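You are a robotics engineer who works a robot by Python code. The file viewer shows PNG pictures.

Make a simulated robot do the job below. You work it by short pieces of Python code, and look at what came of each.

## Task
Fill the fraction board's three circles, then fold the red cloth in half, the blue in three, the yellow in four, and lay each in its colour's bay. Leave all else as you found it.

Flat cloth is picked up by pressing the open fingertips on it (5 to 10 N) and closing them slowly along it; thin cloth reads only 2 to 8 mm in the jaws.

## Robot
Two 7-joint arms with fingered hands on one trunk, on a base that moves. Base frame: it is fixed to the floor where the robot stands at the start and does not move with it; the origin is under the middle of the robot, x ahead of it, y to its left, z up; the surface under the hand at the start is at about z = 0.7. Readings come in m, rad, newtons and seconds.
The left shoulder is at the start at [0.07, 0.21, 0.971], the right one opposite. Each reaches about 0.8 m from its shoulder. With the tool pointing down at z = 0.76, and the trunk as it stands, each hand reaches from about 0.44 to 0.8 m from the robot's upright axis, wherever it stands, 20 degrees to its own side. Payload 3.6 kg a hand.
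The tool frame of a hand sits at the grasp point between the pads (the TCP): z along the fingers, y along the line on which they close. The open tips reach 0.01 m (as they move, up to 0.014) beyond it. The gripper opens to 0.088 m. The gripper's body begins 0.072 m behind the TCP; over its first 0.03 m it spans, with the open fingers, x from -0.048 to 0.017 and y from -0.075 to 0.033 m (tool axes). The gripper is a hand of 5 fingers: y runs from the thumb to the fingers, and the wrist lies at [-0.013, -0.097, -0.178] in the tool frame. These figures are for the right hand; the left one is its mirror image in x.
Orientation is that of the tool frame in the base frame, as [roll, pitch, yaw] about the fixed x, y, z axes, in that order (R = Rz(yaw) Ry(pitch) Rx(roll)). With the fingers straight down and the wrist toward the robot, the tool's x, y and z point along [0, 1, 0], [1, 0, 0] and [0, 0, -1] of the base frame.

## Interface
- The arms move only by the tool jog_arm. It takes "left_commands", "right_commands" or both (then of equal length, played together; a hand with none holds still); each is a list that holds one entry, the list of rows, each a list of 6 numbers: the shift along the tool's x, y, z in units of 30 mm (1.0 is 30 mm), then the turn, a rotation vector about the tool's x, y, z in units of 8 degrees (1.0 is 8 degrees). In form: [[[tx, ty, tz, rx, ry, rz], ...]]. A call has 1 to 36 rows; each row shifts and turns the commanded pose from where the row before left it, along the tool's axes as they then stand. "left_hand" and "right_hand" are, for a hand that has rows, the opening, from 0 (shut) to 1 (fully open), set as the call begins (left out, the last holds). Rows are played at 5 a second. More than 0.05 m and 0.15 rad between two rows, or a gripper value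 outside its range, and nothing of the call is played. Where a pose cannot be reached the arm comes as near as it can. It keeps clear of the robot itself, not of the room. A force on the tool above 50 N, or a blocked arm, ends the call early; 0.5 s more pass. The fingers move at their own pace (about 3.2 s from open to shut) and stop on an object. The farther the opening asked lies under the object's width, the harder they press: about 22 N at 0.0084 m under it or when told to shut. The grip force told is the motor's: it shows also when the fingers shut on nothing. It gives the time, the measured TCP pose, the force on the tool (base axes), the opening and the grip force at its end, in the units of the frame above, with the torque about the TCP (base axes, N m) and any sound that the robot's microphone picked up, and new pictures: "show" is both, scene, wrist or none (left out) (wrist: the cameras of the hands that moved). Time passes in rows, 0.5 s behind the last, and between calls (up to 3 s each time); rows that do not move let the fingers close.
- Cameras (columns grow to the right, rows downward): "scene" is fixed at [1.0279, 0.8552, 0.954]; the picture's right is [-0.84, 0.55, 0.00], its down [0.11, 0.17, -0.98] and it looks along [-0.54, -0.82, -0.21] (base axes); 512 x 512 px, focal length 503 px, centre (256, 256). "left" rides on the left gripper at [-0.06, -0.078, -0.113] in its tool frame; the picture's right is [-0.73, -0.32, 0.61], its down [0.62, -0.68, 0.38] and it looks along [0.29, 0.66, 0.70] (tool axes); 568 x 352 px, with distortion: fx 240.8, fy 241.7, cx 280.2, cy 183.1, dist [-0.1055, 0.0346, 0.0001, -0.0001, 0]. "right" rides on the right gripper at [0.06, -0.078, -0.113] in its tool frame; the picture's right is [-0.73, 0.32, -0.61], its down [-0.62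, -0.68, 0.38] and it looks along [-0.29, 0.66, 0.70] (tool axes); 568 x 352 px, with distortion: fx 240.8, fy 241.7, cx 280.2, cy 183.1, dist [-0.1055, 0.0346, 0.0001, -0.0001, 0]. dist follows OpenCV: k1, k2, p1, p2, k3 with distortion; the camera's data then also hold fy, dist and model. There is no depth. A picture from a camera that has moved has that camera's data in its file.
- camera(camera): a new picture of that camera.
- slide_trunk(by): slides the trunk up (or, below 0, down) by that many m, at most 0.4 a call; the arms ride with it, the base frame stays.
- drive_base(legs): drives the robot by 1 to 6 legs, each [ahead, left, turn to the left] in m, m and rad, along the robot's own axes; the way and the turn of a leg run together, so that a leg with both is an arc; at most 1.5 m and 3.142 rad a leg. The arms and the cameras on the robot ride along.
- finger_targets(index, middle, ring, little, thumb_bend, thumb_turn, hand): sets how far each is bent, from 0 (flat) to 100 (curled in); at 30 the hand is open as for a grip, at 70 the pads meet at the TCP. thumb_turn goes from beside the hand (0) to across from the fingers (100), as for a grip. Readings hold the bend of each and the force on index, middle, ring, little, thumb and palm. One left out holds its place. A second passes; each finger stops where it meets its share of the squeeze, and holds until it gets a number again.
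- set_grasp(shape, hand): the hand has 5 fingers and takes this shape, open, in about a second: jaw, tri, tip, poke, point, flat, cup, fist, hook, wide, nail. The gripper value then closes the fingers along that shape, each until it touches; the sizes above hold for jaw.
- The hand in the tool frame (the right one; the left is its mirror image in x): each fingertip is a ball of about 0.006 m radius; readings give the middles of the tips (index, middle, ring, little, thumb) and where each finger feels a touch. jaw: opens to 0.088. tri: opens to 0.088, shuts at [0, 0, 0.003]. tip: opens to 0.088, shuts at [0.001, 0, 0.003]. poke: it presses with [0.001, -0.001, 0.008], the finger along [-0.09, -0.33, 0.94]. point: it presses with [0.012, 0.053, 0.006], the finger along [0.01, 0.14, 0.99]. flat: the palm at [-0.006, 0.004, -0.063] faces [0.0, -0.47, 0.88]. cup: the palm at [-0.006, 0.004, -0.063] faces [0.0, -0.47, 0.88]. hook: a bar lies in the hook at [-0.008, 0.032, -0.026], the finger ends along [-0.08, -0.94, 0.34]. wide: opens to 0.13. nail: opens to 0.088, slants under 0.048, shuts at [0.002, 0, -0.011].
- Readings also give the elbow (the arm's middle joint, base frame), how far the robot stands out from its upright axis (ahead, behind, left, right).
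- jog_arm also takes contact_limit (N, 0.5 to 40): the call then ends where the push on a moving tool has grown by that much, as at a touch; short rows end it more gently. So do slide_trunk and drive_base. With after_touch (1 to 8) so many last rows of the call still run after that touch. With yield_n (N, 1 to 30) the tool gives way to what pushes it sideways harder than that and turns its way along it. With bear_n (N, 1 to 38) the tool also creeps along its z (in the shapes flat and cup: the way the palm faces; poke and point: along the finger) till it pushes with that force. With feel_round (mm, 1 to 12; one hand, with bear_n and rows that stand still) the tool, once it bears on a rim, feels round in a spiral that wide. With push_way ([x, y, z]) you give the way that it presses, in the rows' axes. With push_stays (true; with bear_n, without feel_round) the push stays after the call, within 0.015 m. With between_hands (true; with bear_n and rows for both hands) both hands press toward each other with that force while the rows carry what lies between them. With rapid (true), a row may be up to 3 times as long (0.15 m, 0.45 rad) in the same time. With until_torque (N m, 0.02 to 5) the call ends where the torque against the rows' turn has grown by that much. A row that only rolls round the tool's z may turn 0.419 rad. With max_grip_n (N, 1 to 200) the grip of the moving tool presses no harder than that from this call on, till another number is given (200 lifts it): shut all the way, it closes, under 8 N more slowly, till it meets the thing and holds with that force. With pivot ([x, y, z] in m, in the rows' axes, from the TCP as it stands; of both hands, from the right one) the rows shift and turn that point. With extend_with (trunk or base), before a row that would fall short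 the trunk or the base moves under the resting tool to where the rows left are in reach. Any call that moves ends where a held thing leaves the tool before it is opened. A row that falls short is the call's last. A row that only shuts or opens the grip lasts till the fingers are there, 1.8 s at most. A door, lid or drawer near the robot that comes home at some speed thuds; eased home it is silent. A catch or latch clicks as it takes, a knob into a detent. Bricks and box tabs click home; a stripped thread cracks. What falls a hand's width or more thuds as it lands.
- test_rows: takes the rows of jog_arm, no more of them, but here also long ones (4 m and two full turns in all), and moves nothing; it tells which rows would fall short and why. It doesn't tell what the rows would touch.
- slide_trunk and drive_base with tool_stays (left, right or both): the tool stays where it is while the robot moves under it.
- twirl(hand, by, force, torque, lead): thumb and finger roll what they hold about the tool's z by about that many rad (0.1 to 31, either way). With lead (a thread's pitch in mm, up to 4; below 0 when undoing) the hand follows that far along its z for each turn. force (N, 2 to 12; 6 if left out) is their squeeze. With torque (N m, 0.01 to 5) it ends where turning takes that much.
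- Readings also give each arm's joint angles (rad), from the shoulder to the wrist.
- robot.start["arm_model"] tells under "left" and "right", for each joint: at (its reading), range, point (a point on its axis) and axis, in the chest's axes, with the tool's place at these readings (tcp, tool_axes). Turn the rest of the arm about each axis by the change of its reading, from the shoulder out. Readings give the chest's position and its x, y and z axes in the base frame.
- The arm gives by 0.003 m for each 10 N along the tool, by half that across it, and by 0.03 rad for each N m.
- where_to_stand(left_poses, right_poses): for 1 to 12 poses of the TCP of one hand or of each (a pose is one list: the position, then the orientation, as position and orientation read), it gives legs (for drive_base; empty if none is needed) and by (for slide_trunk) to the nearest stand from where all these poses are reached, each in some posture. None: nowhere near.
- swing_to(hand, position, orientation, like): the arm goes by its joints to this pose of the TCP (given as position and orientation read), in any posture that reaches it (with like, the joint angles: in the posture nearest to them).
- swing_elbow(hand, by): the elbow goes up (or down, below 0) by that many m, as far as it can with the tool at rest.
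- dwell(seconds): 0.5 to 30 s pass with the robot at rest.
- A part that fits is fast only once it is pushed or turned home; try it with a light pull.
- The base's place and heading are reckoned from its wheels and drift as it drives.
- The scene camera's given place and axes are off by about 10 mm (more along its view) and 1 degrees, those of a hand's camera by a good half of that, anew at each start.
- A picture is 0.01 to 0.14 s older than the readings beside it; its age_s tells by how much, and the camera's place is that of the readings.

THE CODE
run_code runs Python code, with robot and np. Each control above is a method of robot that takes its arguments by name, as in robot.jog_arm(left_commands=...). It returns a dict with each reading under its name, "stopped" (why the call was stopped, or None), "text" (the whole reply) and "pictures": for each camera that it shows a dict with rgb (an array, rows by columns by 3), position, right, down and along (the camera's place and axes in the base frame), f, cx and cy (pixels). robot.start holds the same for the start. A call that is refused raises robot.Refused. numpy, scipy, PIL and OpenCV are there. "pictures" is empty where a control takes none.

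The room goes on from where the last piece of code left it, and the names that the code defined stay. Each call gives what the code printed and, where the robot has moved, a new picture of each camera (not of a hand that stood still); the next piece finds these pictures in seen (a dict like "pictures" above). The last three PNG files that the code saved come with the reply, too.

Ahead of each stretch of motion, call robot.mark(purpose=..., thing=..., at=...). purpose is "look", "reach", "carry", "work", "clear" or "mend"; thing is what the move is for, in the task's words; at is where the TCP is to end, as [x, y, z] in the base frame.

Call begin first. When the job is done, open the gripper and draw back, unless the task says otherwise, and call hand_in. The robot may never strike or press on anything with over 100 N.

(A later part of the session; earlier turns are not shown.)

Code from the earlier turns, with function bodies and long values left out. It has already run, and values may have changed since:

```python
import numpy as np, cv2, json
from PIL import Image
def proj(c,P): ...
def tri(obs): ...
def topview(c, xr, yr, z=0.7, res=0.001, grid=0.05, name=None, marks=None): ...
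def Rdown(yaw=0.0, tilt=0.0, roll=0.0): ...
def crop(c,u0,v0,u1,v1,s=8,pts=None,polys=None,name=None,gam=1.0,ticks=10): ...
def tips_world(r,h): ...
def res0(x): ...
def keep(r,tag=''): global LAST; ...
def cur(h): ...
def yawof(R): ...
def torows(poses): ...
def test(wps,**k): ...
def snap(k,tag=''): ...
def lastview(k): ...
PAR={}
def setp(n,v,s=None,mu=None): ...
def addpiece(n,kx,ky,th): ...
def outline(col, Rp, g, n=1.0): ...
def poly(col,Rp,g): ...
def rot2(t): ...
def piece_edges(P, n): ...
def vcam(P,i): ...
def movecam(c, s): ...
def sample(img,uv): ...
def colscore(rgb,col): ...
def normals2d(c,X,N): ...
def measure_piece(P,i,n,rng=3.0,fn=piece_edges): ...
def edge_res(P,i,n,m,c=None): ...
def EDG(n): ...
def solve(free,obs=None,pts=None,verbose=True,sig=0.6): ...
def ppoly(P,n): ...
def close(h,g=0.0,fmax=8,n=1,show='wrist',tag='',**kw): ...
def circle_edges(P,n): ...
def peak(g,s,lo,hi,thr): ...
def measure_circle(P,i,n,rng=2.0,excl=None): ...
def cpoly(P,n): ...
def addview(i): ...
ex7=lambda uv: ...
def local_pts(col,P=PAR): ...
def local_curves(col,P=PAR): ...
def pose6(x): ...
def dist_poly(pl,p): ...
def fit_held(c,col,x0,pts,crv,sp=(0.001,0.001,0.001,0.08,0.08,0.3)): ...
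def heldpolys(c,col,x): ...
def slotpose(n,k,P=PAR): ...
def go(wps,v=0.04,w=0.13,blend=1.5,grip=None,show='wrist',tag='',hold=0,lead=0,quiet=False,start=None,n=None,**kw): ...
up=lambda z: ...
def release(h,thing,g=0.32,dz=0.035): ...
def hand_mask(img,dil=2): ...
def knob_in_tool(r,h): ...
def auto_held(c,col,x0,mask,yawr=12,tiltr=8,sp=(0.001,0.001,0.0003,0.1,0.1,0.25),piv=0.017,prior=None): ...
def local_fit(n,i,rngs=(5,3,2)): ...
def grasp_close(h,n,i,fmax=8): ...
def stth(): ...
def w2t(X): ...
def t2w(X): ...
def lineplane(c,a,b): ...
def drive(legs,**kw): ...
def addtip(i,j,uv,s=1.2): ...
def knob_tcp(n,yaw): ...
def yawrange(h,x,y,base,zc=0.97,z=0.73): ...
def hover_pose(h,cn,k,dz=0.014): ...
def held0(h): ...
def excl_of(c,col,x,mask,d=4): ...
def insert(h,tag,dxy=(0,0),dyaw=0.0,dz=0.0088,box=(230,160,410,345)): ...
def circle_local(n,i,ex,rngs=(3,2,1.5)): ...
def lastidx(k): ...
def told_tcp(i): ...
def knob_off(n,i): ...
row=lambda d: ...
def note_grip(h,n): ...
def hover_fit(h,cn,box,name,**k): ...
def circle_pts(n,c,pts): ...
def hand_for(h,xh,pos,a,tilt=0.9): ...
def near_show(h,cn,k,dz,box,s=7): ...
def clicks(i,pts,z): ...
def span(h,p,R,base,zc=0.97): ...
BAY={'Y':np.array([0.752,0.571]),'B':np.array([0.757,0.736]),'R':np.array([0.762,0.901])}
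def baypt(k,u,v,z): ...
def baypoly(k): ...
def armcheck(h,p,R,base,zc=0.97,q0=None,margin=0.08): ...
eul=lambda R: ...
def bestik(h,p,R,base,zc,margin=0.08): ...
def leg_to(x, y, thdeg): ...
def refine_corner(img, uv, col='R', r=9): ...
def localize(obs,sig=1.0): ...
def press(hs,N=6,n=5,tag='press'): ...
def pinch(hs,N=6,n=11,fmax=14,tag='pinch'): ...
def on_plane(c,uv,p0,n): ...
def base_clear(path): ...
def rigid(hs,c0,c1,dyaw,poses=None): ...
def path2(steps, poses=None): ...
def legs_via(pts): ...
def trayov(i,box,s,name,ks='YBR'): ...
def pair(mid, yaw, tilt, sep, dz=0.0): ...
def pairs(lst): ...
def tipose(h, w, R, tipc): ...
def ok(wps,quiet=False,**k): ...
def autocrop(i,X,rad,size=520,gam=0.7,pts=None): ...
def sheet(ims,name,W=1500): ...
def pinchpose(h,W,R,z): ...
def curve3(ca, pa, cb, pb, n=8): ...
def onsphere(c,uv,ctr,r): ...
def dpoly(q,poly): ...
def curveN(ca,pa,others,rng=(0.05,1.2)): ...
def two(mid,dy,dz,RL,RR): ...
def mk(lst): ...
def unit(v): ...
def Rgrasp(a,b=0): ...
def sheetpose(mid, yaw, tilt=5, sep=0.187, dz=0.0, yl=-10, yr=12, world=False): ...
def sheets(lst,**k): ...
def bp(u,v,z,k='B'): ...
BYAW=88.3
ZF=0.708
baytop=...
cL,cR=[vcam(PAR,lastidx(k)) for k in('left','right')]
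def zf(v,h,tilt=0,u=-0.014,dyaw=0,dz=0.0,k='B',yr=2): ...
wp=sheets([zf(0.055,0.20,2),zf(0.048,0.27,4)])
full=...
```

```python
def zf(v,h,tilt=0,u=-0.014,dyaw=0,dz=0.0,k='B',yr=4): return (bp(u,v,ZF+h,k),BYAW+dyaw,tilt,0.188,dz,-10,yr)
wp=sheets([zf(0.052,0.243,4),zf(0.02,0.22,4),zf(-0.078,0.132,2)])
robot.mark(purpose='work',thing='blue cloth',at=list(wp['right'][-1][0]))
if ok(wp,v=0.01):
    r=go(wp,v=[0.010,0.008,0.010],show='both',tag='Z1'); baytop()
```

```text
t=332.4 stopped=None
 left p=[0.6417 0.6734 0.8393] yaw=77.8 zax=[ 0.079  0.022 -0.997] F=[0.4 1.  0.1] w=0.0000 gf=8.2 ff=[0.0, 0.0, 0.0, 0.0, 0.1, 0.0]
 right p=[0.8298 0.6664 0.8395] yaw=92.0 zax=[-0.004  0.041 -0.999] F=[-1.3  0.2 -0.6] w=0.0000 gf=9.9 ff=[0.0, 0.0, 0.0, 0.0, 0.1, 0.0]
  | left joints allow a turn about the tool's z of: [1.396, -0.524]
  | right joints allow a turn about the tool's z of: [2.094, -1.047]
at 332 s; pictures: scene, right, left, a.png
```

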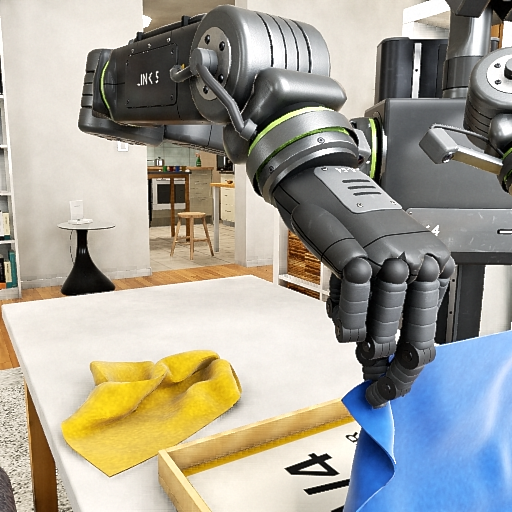

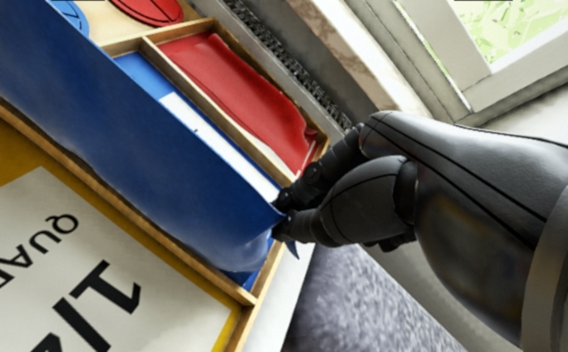

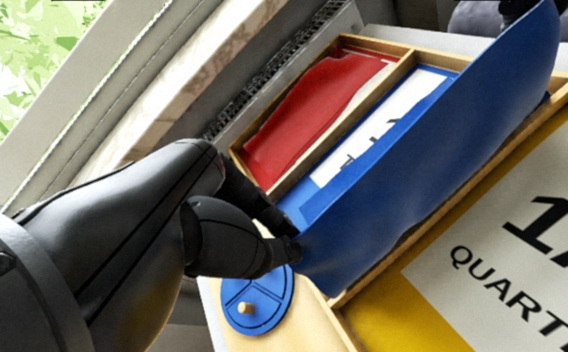

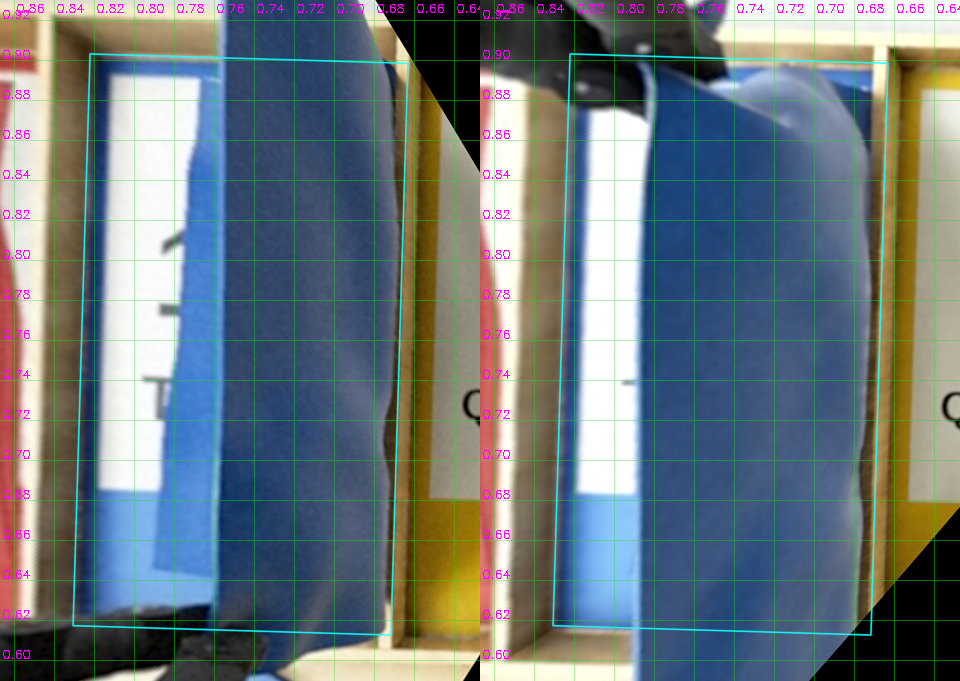

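```python
cL=vcam(PAR,lastidx('left'))
O3=np.array([0.768,0.7785,0]); Y3=84.6
def zb(v,h,tilt=0,u=-0.014,dyaw=0,dz=0.0,yr=4):
    Rm=Rdown(Y3); return (O3-Rm[:,0]*u+Rm[:,1]*v+up(ZF+h),Y3+dyaw,tilt,0.188,dz,-10,yr)
print(zb(0,0)[0],bp(-0.014,0.03,0))
wp=sheets([zb(-0.055,0.105,-3),zb(0.004,0.078,-8)])
robot.mark(purpose='work',thing='blue cloth',at=list(wp['right'][-1][0]))
if ok(wp,v=0.008):
    r=go(wp,v=0.008,show='both',tag='Z2'); baytop(z=0.72)
```

```text
[0.7541 0.7798 0.708 ] [0.7449 0.7774 0.    ]
t=336.6 stopped=None
 left p=[0.6551 0.7932 0.7861] yaw=74.8 zax=[ 0.025 -0.15  -0.988] F=[0.7 0.2 0.3] w=0.0000 gf=7.9 ff=[0.0, 0.1, 0.0, 0.0, 0.0, 0.1]
 right p=[0.8421 0.7751 0.7856] yaw=88.6 zax=[-0.004 -0.144 -0.99 ] F=[-0.3  0.2 -0.4] w=0.0000 gf=10.0 ff=[0.0, 0.0, 0.0, 0.1, 0.0, 0.0]
  | left joints allow a turn about the tool's z of: [2.094, -0.873]
  | right joints allow a turn about the tool's z of: [1.571, -0.524]
at 337 s; pictures: scene, right, left, a.png
```

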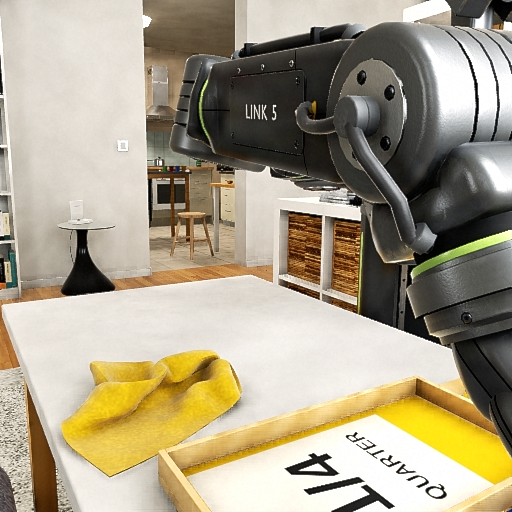

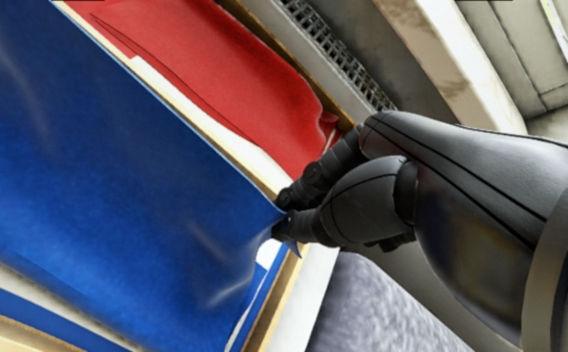

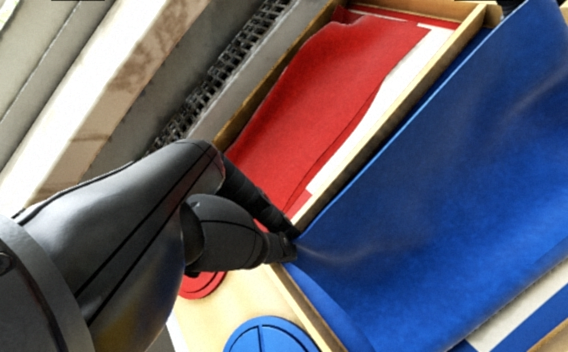

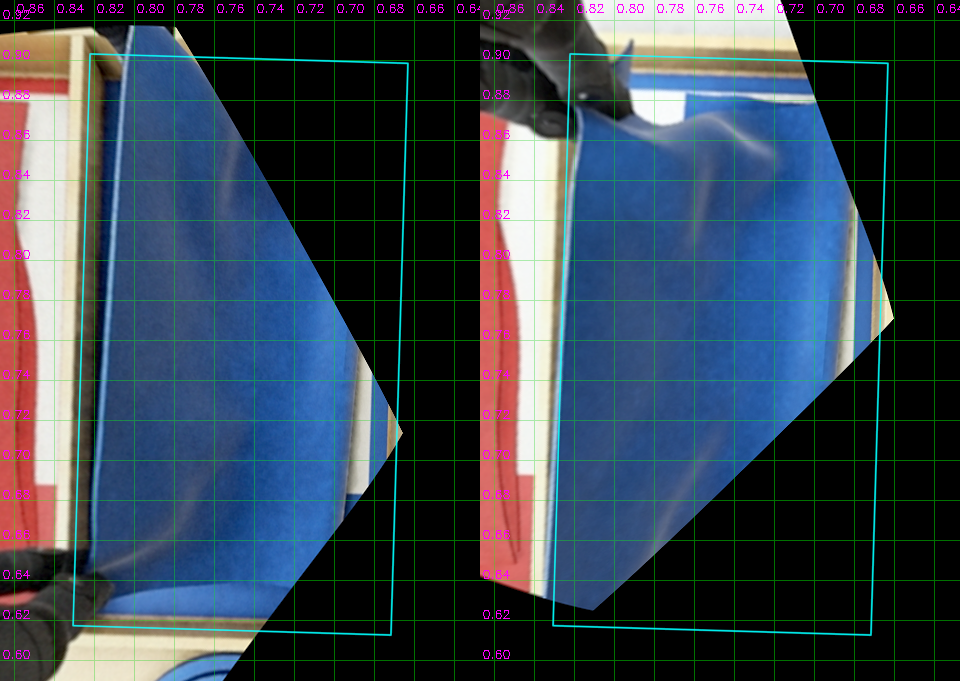

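```python
wp=sheets([zb(0.032,0.085,-10)])
if ok(wp,v=0.006):
    r=go(wp,v=0.006,show='both',tag='Z2b'); baytop(z=0.715)
```

```text
t=338.6 stopped=None
 left p=[0.6575 0.8207 0.7931] yaw=75.2 zax=[ 0.026 -0.187 -0.982] F=[0.4 0.6 0.2] w=0.0000 gf=8.3 ff=[0.0, 0.0, 0.0, 0.1, 0.0, 0.1]
 right p=[0.8447 0.803  0.7927] yaw=88.1 zax=[-0.008 -0.176 -0.984] F=[-0.9 -0.7 -0.5] w=0.0000 gf=9.6 ff=[0.0, 0.1, 0.0, 0.0, 0.0, 0.1]
  | left joints allow a turn about the tool's z of: [1.92, -0.698]
  | right joints allow a turn about the tool's z of: [1.396, -0.175]
at 339 s; pictures: scene, right, left, a.png
```

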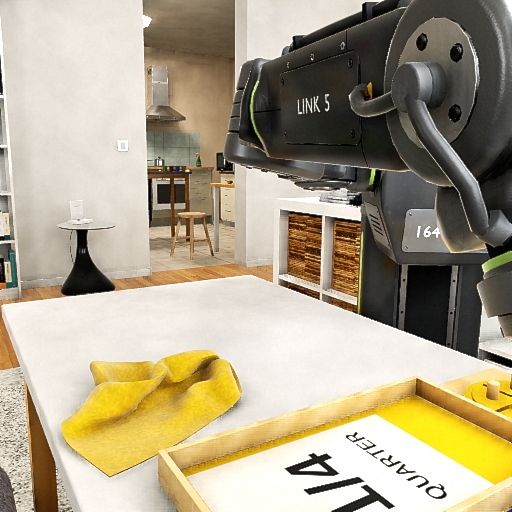

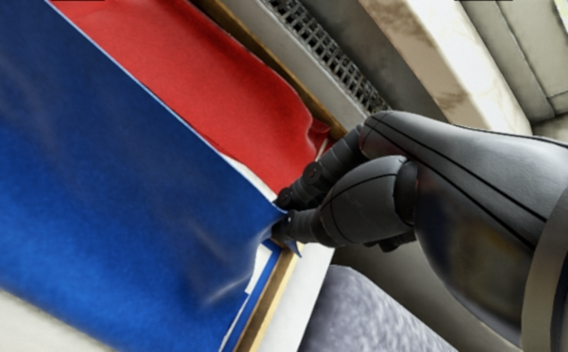

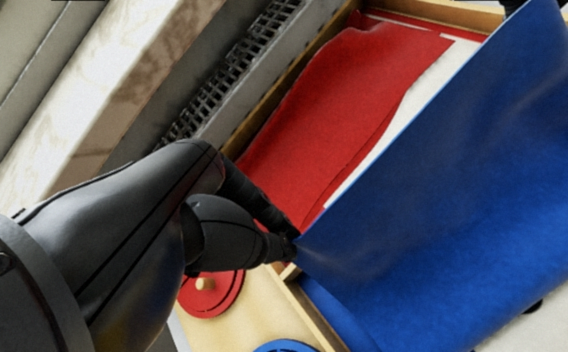

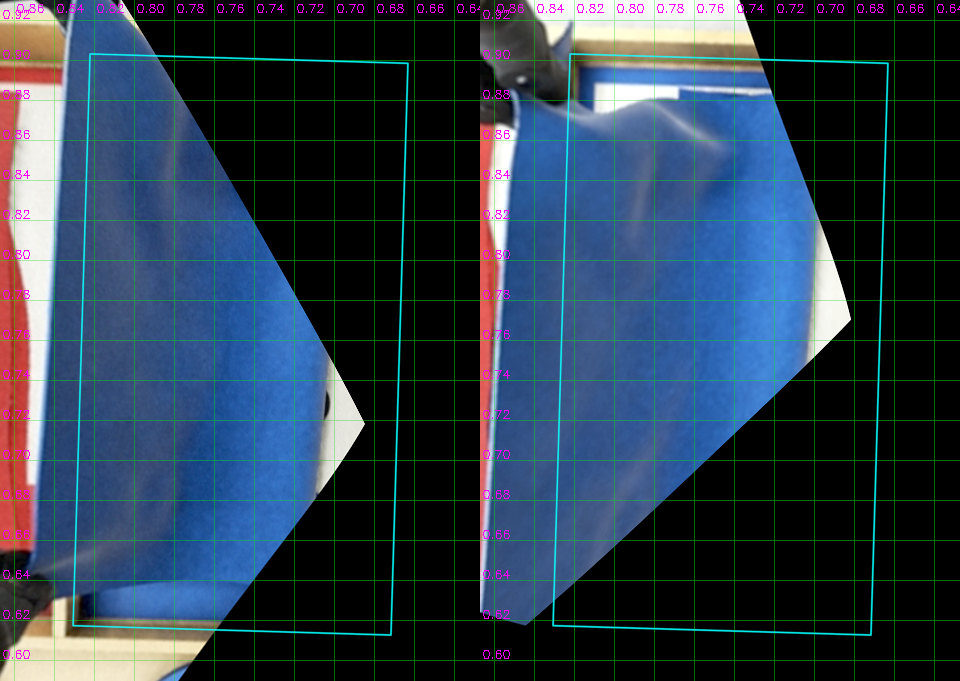

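```python
wp=sheets([zb(0.024,0.066,-6),zb(0.010,0.060,0),zb(-0.02,0.060,8),zb(-0.046,0.050,15),zb(-0.066,0.038,20)])
robot.mark(purpose='work',thing='blue cloth',at=list(wp['right'][-1][0]))
if ok(wp,v=0.007):
    r=go(wp,v=0.007,w=0.06,show='both',tag='Z3'); baytop(z=0.725)
```

```text
t=342.8 stopped=None
 left p=[0.6488 0.7233 0.7463] yaw=73.0 zax=[ 0.155  0.309 -0.938] F=[0.5 0.9 0.5] w=0.0000 gf=7.6 ff=[0.0, 0.0, 0.0, 0.0, 0.0, 0.0]
 right p=[0.8366 0.7042 0.7461] yaw=88.4 zax=[ 0.008  0.345 -0.938] F=[-1.3  0.  -0.9] w=0.0000 gf=10.2 ff=[0.0, 0.0, 0.1, 0.1, 0.1, 0.1]
  | left joints allow a turn about the tool's z of: [3.665, -0.698]
  | right joints allow a turn about the tool's z of: [0.0, 0.0]
at 343 s; pictures: scene, right, left, a.png
```

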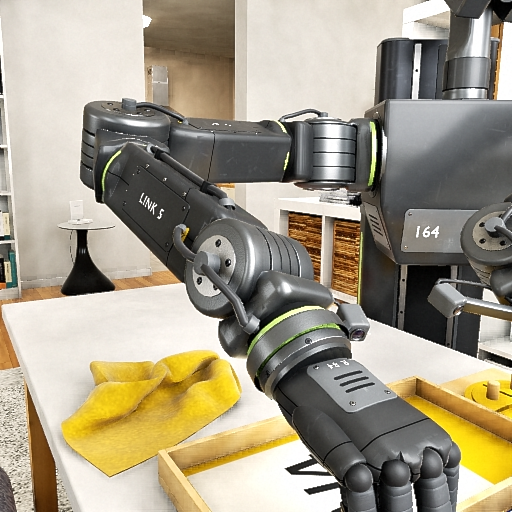

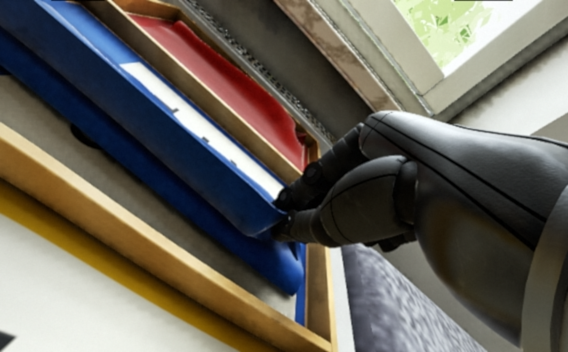

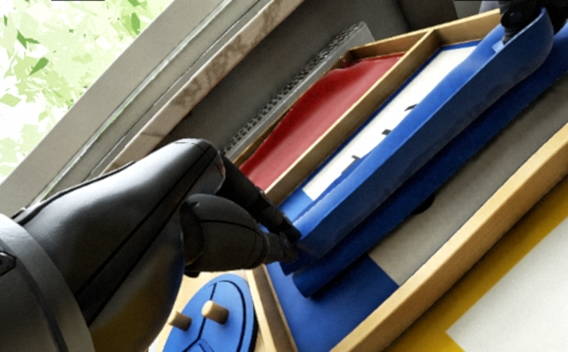

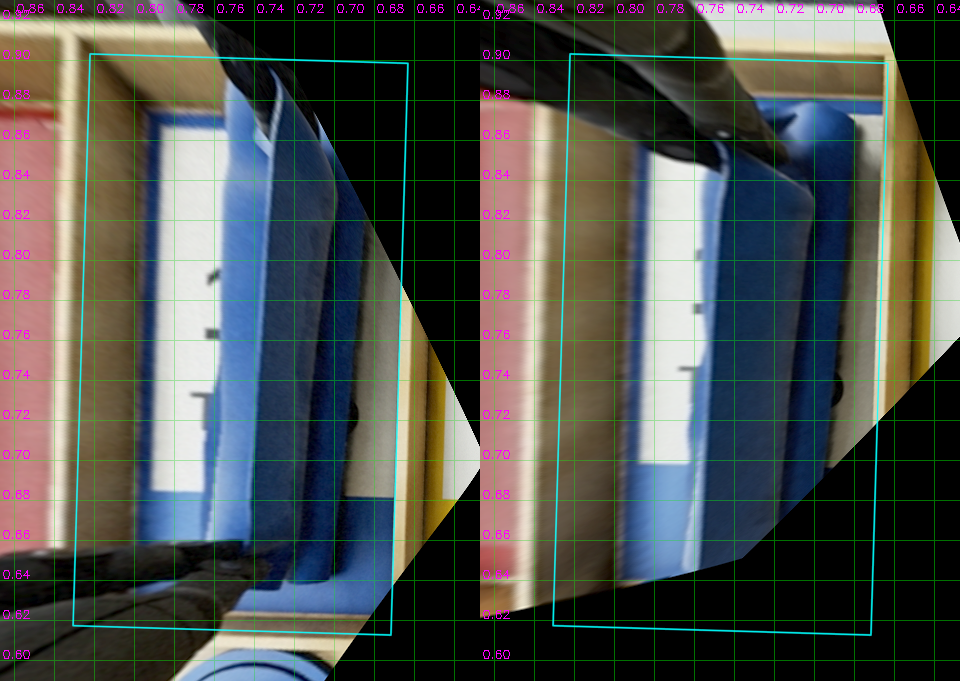

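```python
cL,cR=[vcam(PAR,lastidx(k)) for k in('left','right')]
def line3(v,h): 
    Rm=Rdown(Y3); return np.array([O3-Rm[:,0]*u+Rm[:,1]*v+up(ZF+h) for u in np.linspace(-0.125,0.125,11)])
crop(cL,260,100,440,310,5,gam=0.5,name='a.png',pts=proj(cL,line3(0,0.001))); crop(cR,90,40,330,310,4,gam=0.5,name='b.png',pts=proj(cR,line3(0,0.001))); crop(cL,420,0,568,150,6,gam=0.5,name='c.png',pts=proj(cL,line3(0,0.001)));
```

```text
at 343 s; pictures: a.png, b.png, c.png
```

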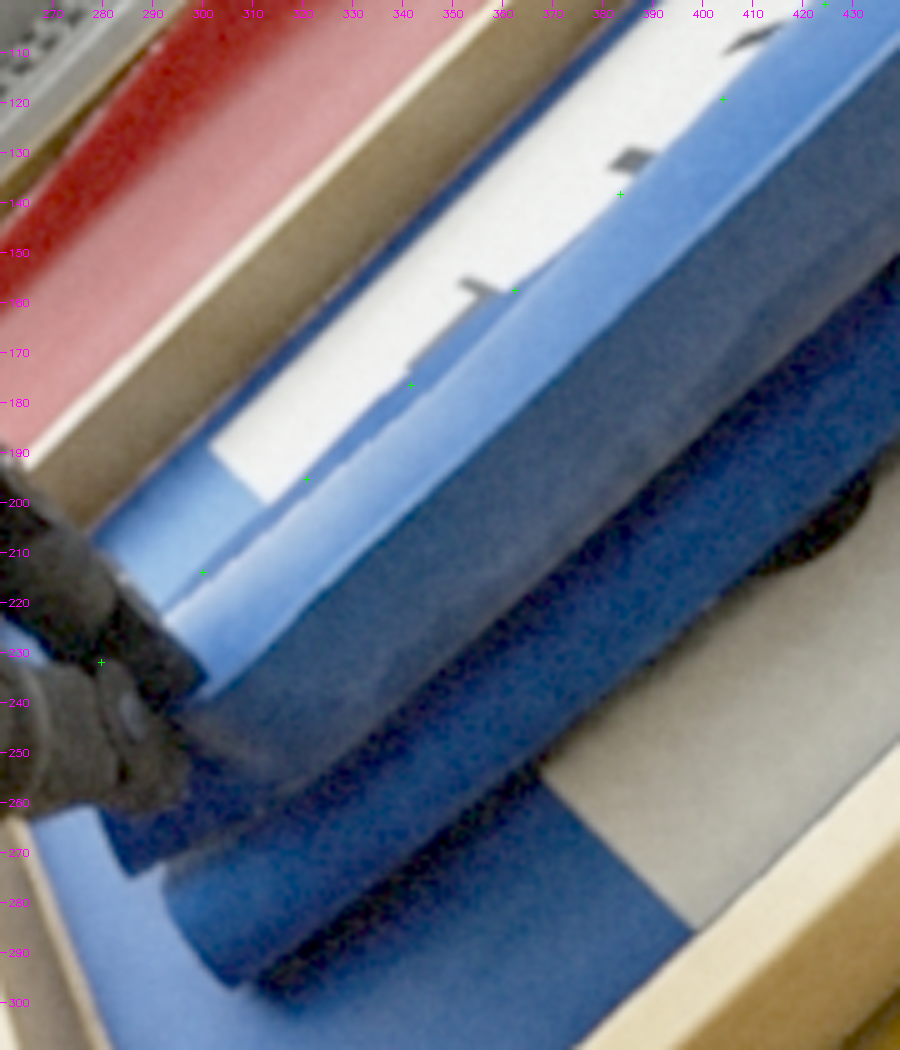

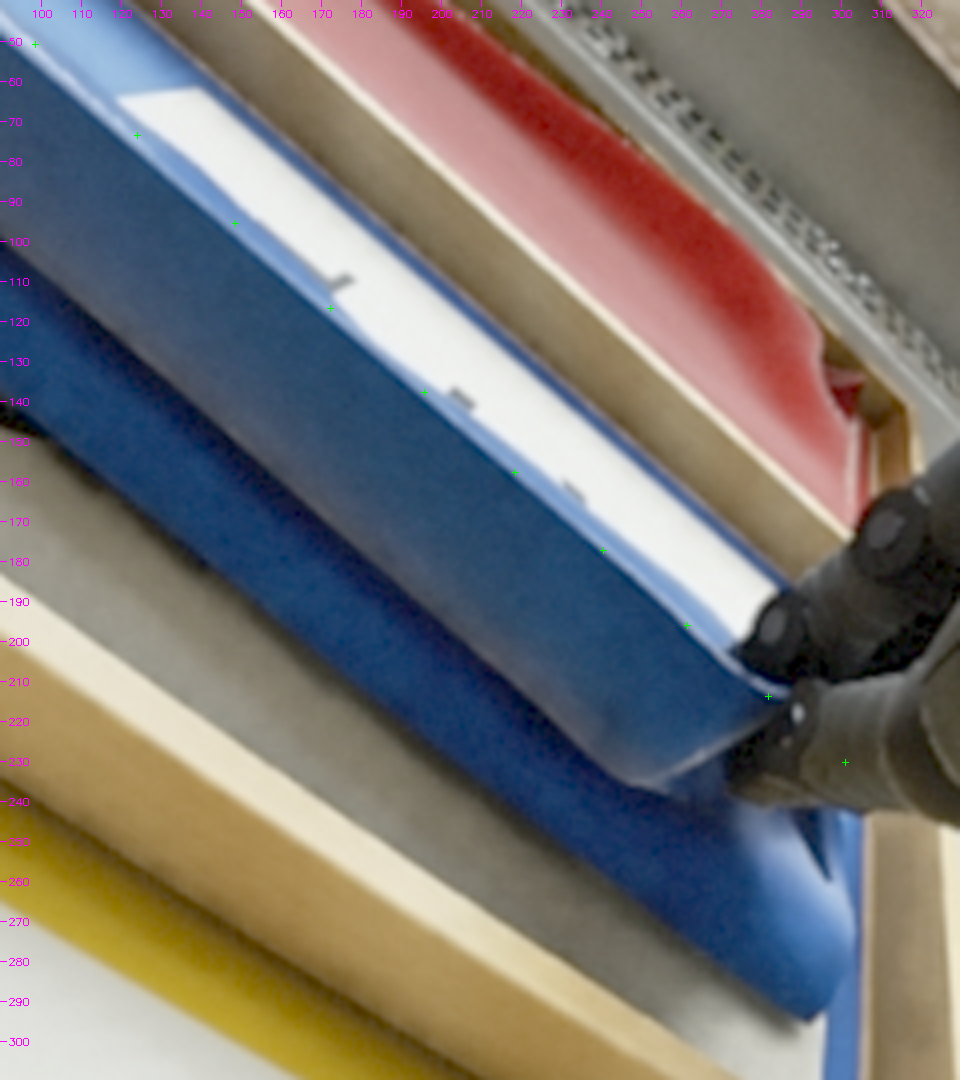

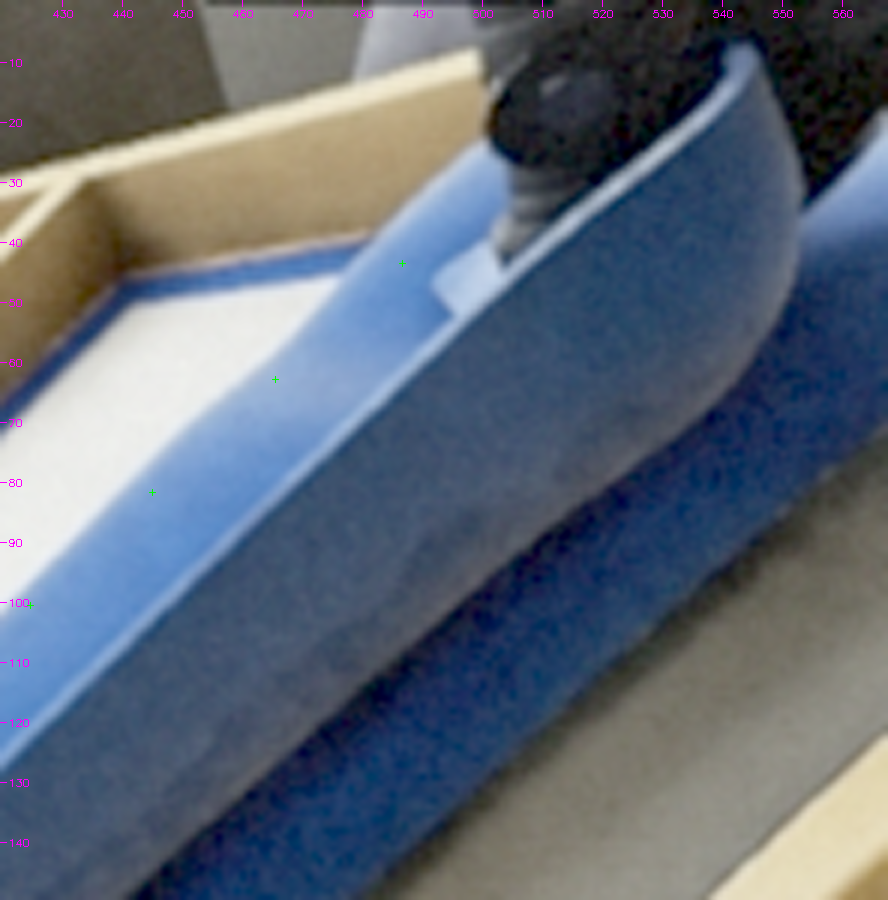

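```python
wp=sheets([zb(-0.058,0.035,20,dyaw=-1.5)])
r=go(wp,v=0.004,blend=1.0,show=None)
pl_,Rl_=cur('left'); pr,Rr=cur('right')
look=sheetpose(bp(-0.003,-0.06,0.84),84,0,0.2,0,-4,2)
wp={'left':[(pl_+[0,-0.003,0.03],Rl_),look['left']],'right':[(pr+[0,-0.003,0.03],Rr),look['right']]}
robot.mark(purpose='clear',thing='blue cloth',at=list(look['right'][0]))
if ok(wp,v=[0.008,0.02]):
    r=go(wp,v=[0.008,0.02],lead=6,grip={'left':0.27,'right':0.27},show='both',tag='blue look'); baytop(z=0.725)
    cL,cR=[vcam(PAR,lastidx(k)) for k in('left','right')]
    crop(cL,290,20,568,310,3,gam=0.6,name='b.png',ticks=20); crop(cR,0,20,300,310,3,gam=0.6,name='c.png',ticks=20)
```

```text
t=344.1 stopped=None
 left p=[0.6494 0.7336 0.743 ] yaw=71.6 zax=[ 0.17   0.306 -0.937] F=[0.6 0.4 0.1] w=0.0000 gf=7.4 ff=[0.0, 0.0, 0.1, 0.0, 0.0, 0.0]
 right p=[0.8359 0.7103 0.743 ] yaw=87.0 zax=[ 0.02   0.338 -0.941] F=[-1.7  0.1 -1.4] w=0.0000 gf=10.0 ff=[0.0, 0.0, 0.0, 0.0, 0.0, 0.1]
  | left joints allow a turn about the tool's z of: [3.491, -0.873]
  | right joints allow a turn about the tool's z of: [2.967, 0.0]
t=348.3 stopped=None
 left p=[0.6484 0.6987 0.8406] yaw=79.7 zax=[ 0.066 -0.018 -0.998] F=[ 0.3  1.1 -0.5] w=0.0226 gf=0.1 ff=[0.1, 0.1, 0.0, 0.0, 0.0, 0.0]
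 right p=[0.8458 0.6764 0.8399] yaw=85.8 zax=[-0.002  0.002 -1.   ] F=[-0.8 -0.1 -1.1] w=0.0244 gf=0.1 ff=[0.0, 0.0, 0.0, 0.0, 0.1, 0.0]
  | left joints allow a turn about the tool's z of: [2.793, -0.698]
  | right joints allow a turn about the tool's z of: [1.92, -1.047]
at 348 s; pictures: scene, right, left, a.png, b.png, c.png
```

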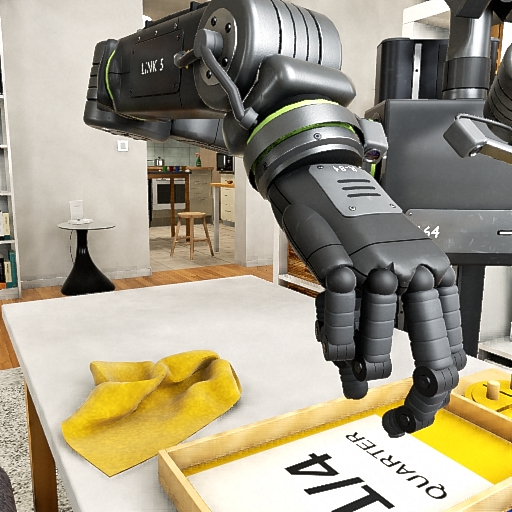

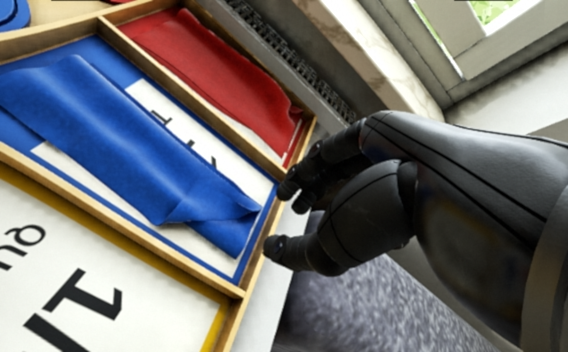

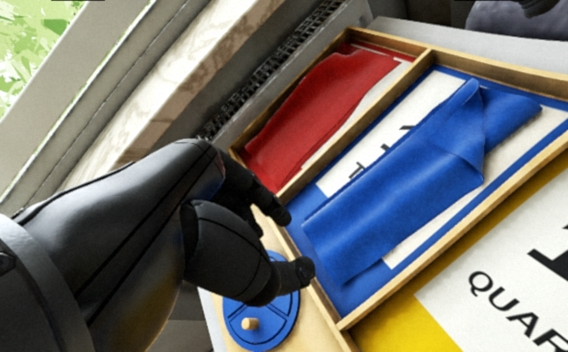

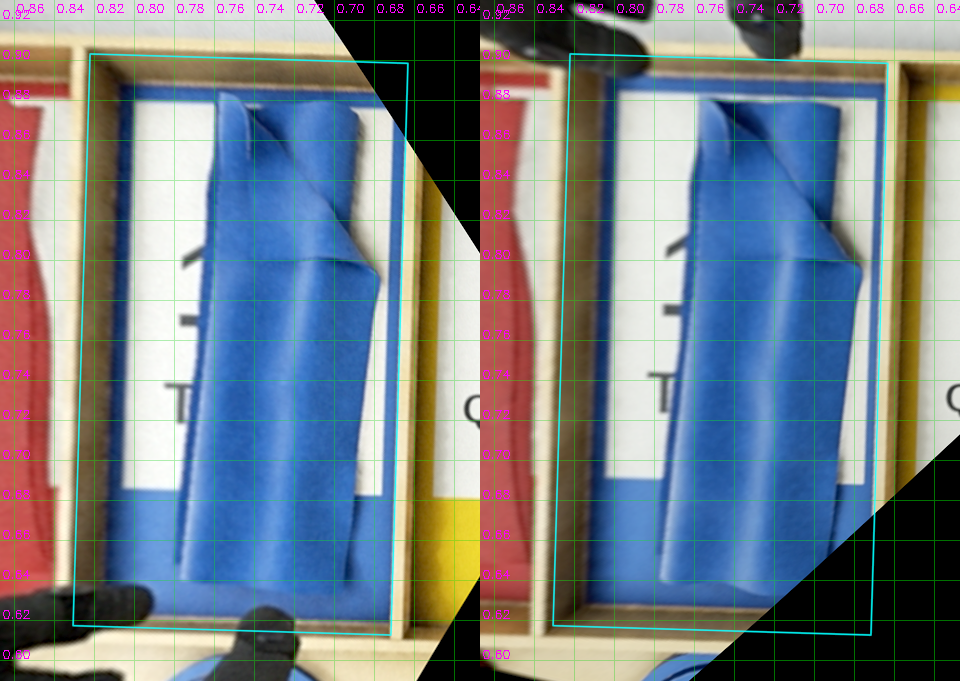

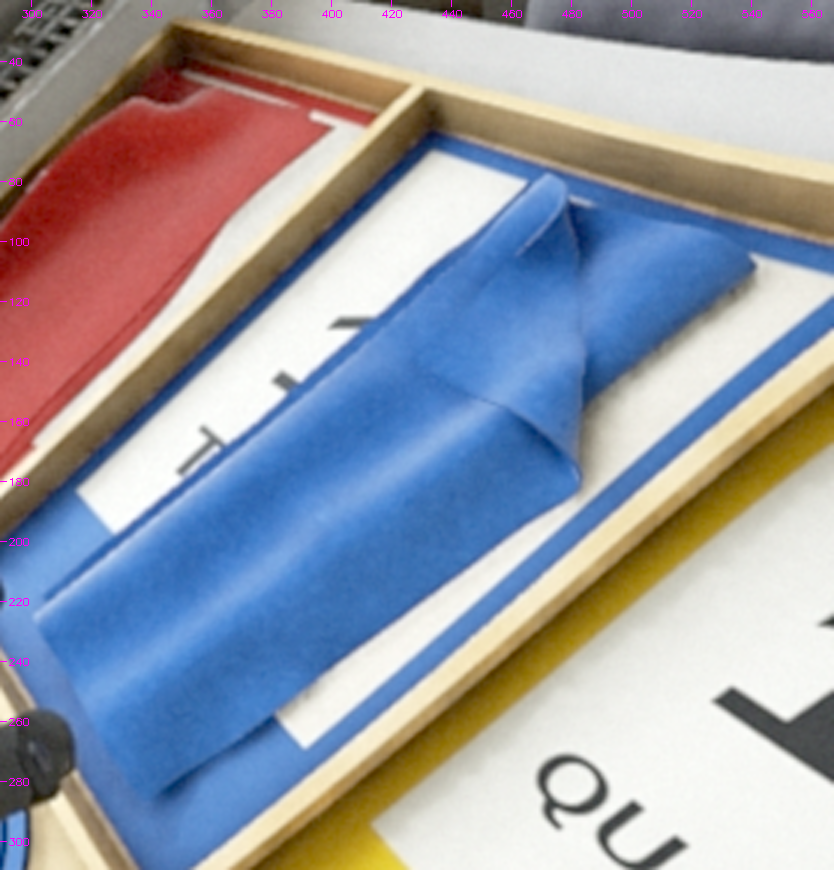

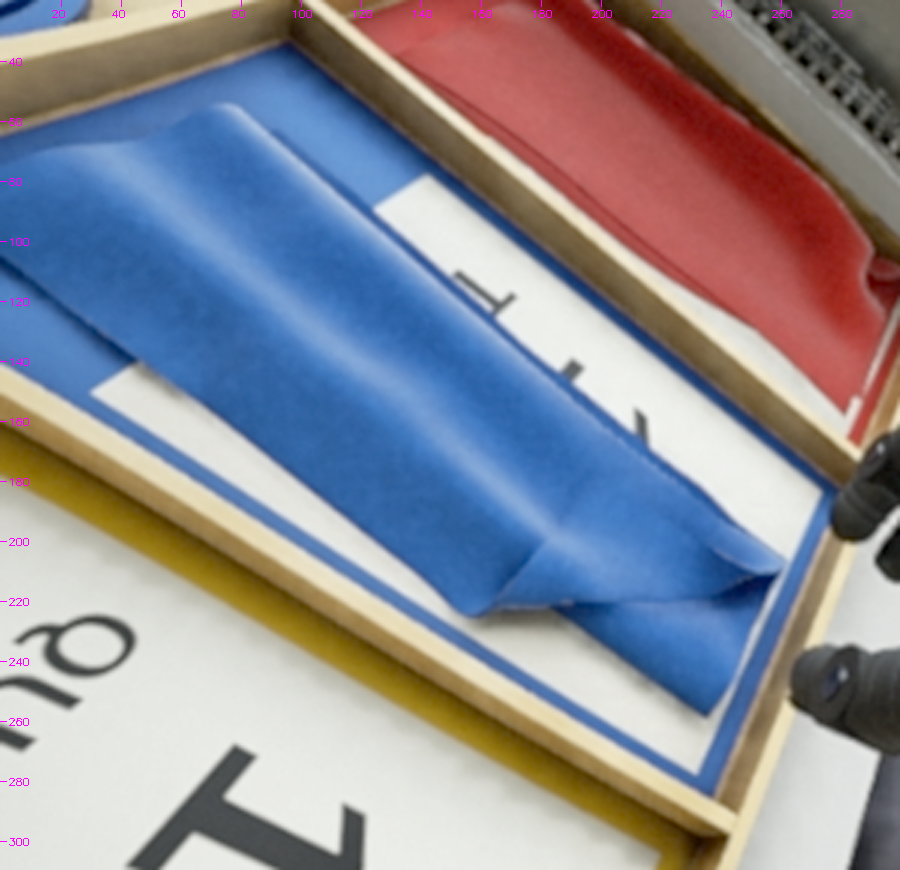

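```python
def enh(c,u0,v0,u1,v1,s,pts=None):
    im=np.asarray(c['rgb']).astype(float); g=im[...,1]+0.5*im[...,2]+0.5*im[...,0]; sub=g[v0:v1,u0:u1]; m=(im[v0:v1,u0:u1].max(2)-im[v0:v1,u0:u1].min(2))>40
    lo,hi=np.percentile(sub[m],[1,99.5]); o=np.clip((g-lo)/(hi-lo),0,1); c2=dict(c); c2['rgb']=(np.repeat(o[...,None],3,2)*255).astype(np.uint8)
    return crop(c2,u0,v0,u1,v1,s,pts=pts)
sheet([enh(cL,400,65,510,195,7),enh(cR,145,150,275,245,7)],'a.png',W=1700)
```

```text
at 348 s; pictures: a.png
```

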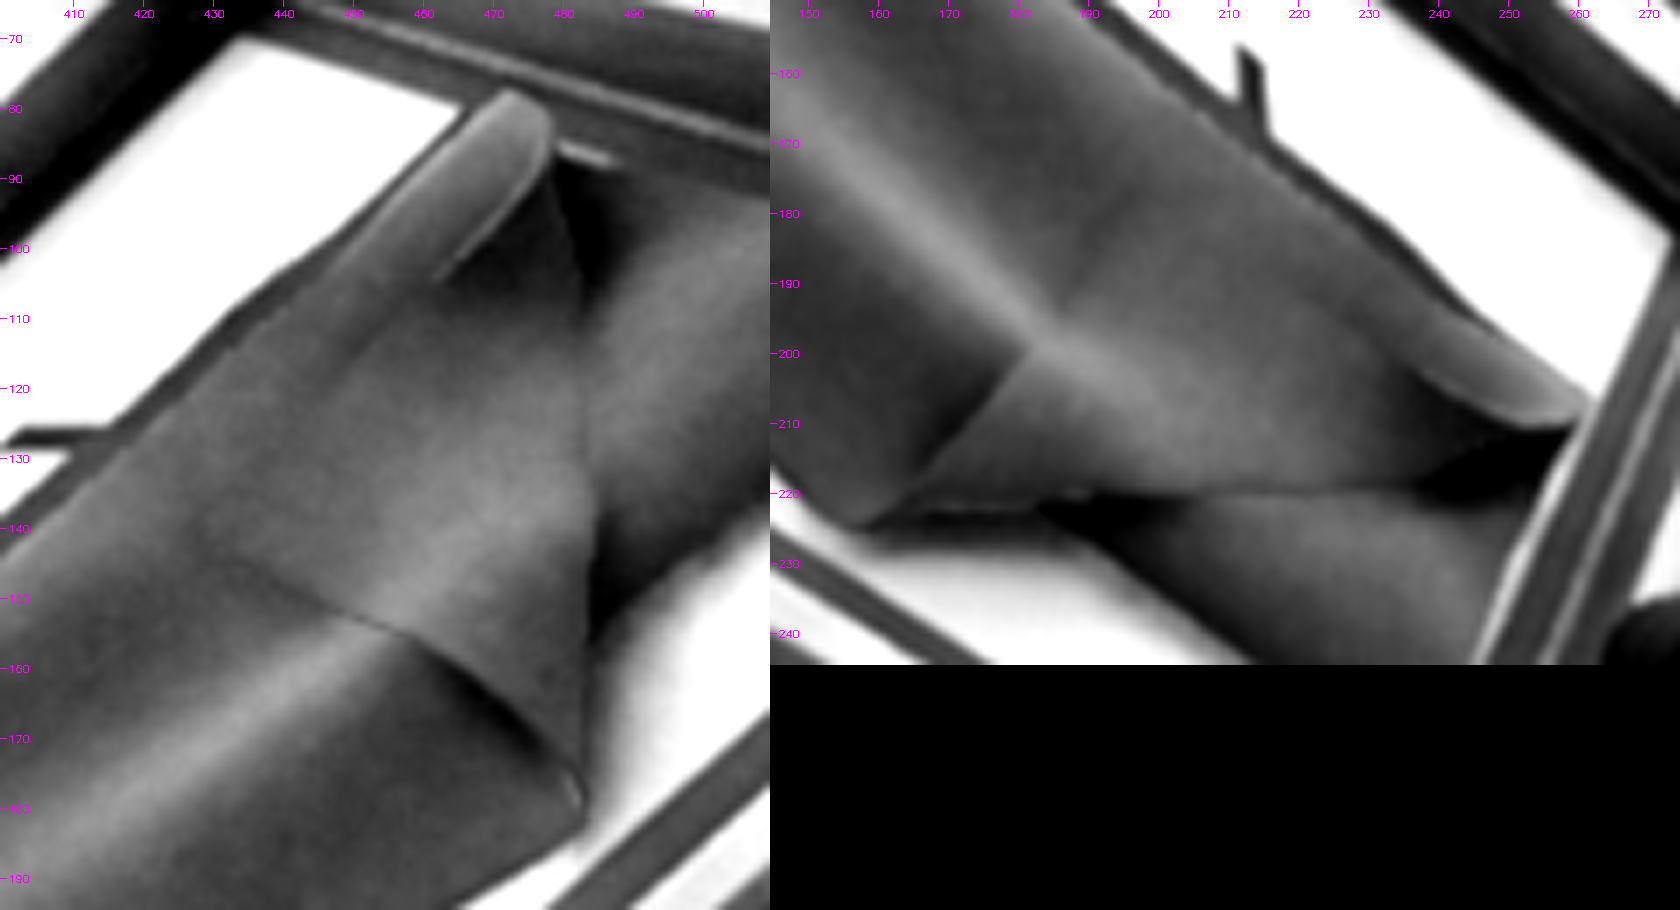

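```python
for n,a,b in (('corner',(427,143),(197,176)),('mid',(457,155),(183,198)),('e2',(470,165),(174,209)),('fold end',(482,181),(158,223)),('rim',(462,104),(236,202)),('far end',(477,83),(259,209)),('loop1 end',(541,106),(236,258)),('loop2 near',(301,223),(76,54)),('diag fold mid',(483,133),(205,220))):
    print(n,*tri([(cL,a),(cR,b)]))
print(curveN(cL,[(430,144),(445,150),(457,155),(465,161),(473,168),(480,176)],[(cR,[(199,174),(190,186),(183,198),(175,208),(166,218),(160,222)])],(0.2,0.4)))
print(curveN(cL,[(483,183),(460,195),(430,215),(400,238)],[(cR,[(157,225),(130,202),(100,178),(70,155),(45,138),(0,103)])],(0.15,0.4)))
```

```text
corner [0.8012 0.745  0.7176] [array([-0.6, -0.9]), array([-0.9,  0.7])]
mid [0.8016 0.7106 0.7258] [array([-0.7, -1. ]), array([-0.9,  0.7])]
e2 [0.8004 0.6969 0.7236] [array([-1. , -1.4]), array([-1.3,  1. ])]
fold end [0.7962 0.6814 0.7156] [array([-0.6, -0.7]), array([-0.7,  0.6])]
rim [0.8513 0.743  0.7249] [array([0.2, 0.3]), array([ 0.3, -0.2])]
far end [0.8767 0.7473 0.7297] [array([-0.7, -1.3]), array([-1.1,  0.8])]
loop1 end [0.8796 0.6914 0.7182] [array([0.5, 0.5]), array([ 0.4, -0.4])]
loop2 near [0.6433 0.773  0.7308] [array([0.5, 0.9]), array([ 1.1, -0.6])]
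diag fold mid [0.8314 0.7064 0.7248] [array([0.7, 0.9]), array([ 0.8, -0.8])]
[[0.8019 0.7413 0.7161 0.0458]
 [0.8016 0.723  0.7214 0.0182]
 [0.8018 0.7101 0.7241 0.0089]
 [0.8012 0.7015 0.7225 0.0135]
 [0.8001 0.6927 0.7204 0.0832]
 [0.7978 0.6842 0.7183 0.0632]]
[[0.7809 0.6713 0.7492 0.0096]
 [0.7829 0.6915 0.6897 0.0044]
 [0.7519 0.7023 0.6721 0.0095]
 [0.7104 0.7024 0.6855 0.0062]]
at 348 s; pictures: none, as the robot has not moved
```

```python
tipR=np.array([0.0017,0.0013,0.0028]); Rq=Rdown(84,10,-8)
F0=np.array([0.811,0.728,0.7225]); dr=unit([0.77,-0.64,0])
wp={'right':[(tipose('right',F0+[0,0,0.025],Rq,tipR),Rq),(tipose('right',F0,Rq,tipR),Rq),(tipose('right',F0+0.015*dr+[0,0,0.002],Rq,tipR),Rq),(tipose('right',F0+0.03*dr+[0,0,0.003],Rq,tipR),Rq)]}
end=(tipose('right',F0+0.075*dr+[0,0,0.002],Rq,tipR),Rq)
if ok({'right':wp['right']+[end]},v=0.02):
    robot.mark(purpose='mend',thing='blue cloth',at=list(end[0]))
    keep(robot.set_grasp(shape='poke',hand='right'))
    r=go(wp,v=[0.022,0.006,0.005,0.005],blend=1.0,show='wrist',tag='flip1'); print(t2w(tips_world(r,'right')[0]))
    snap('left'); cL,cR=[vcam(PAR,lastidx(k)) for k in('left','right')]
    sheet([crop(cL,380,50,568,220,5,gam=0.6),crop(cR,150,120,350,320,4,gam=0.6)],'a.png',W=1800)
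```

```text
t=353.8 stopped=None
 right p=[0.8303 0.7071 0.7275] yaw=82.6 zax=[ 0.158  0.155 -0.975] F=[-1.2  0.2 -1.3] w=0.0000 gf=0.0 ff=[0.0, 0.0, 0.0, 0.0, 0.0, 0.0]
  | right joints allow a turn about the tool's z of: [2.094, -0.175]
[0.8345 0.7083 0.7244]
at 354 s; pictures: scene, right, a.png
```

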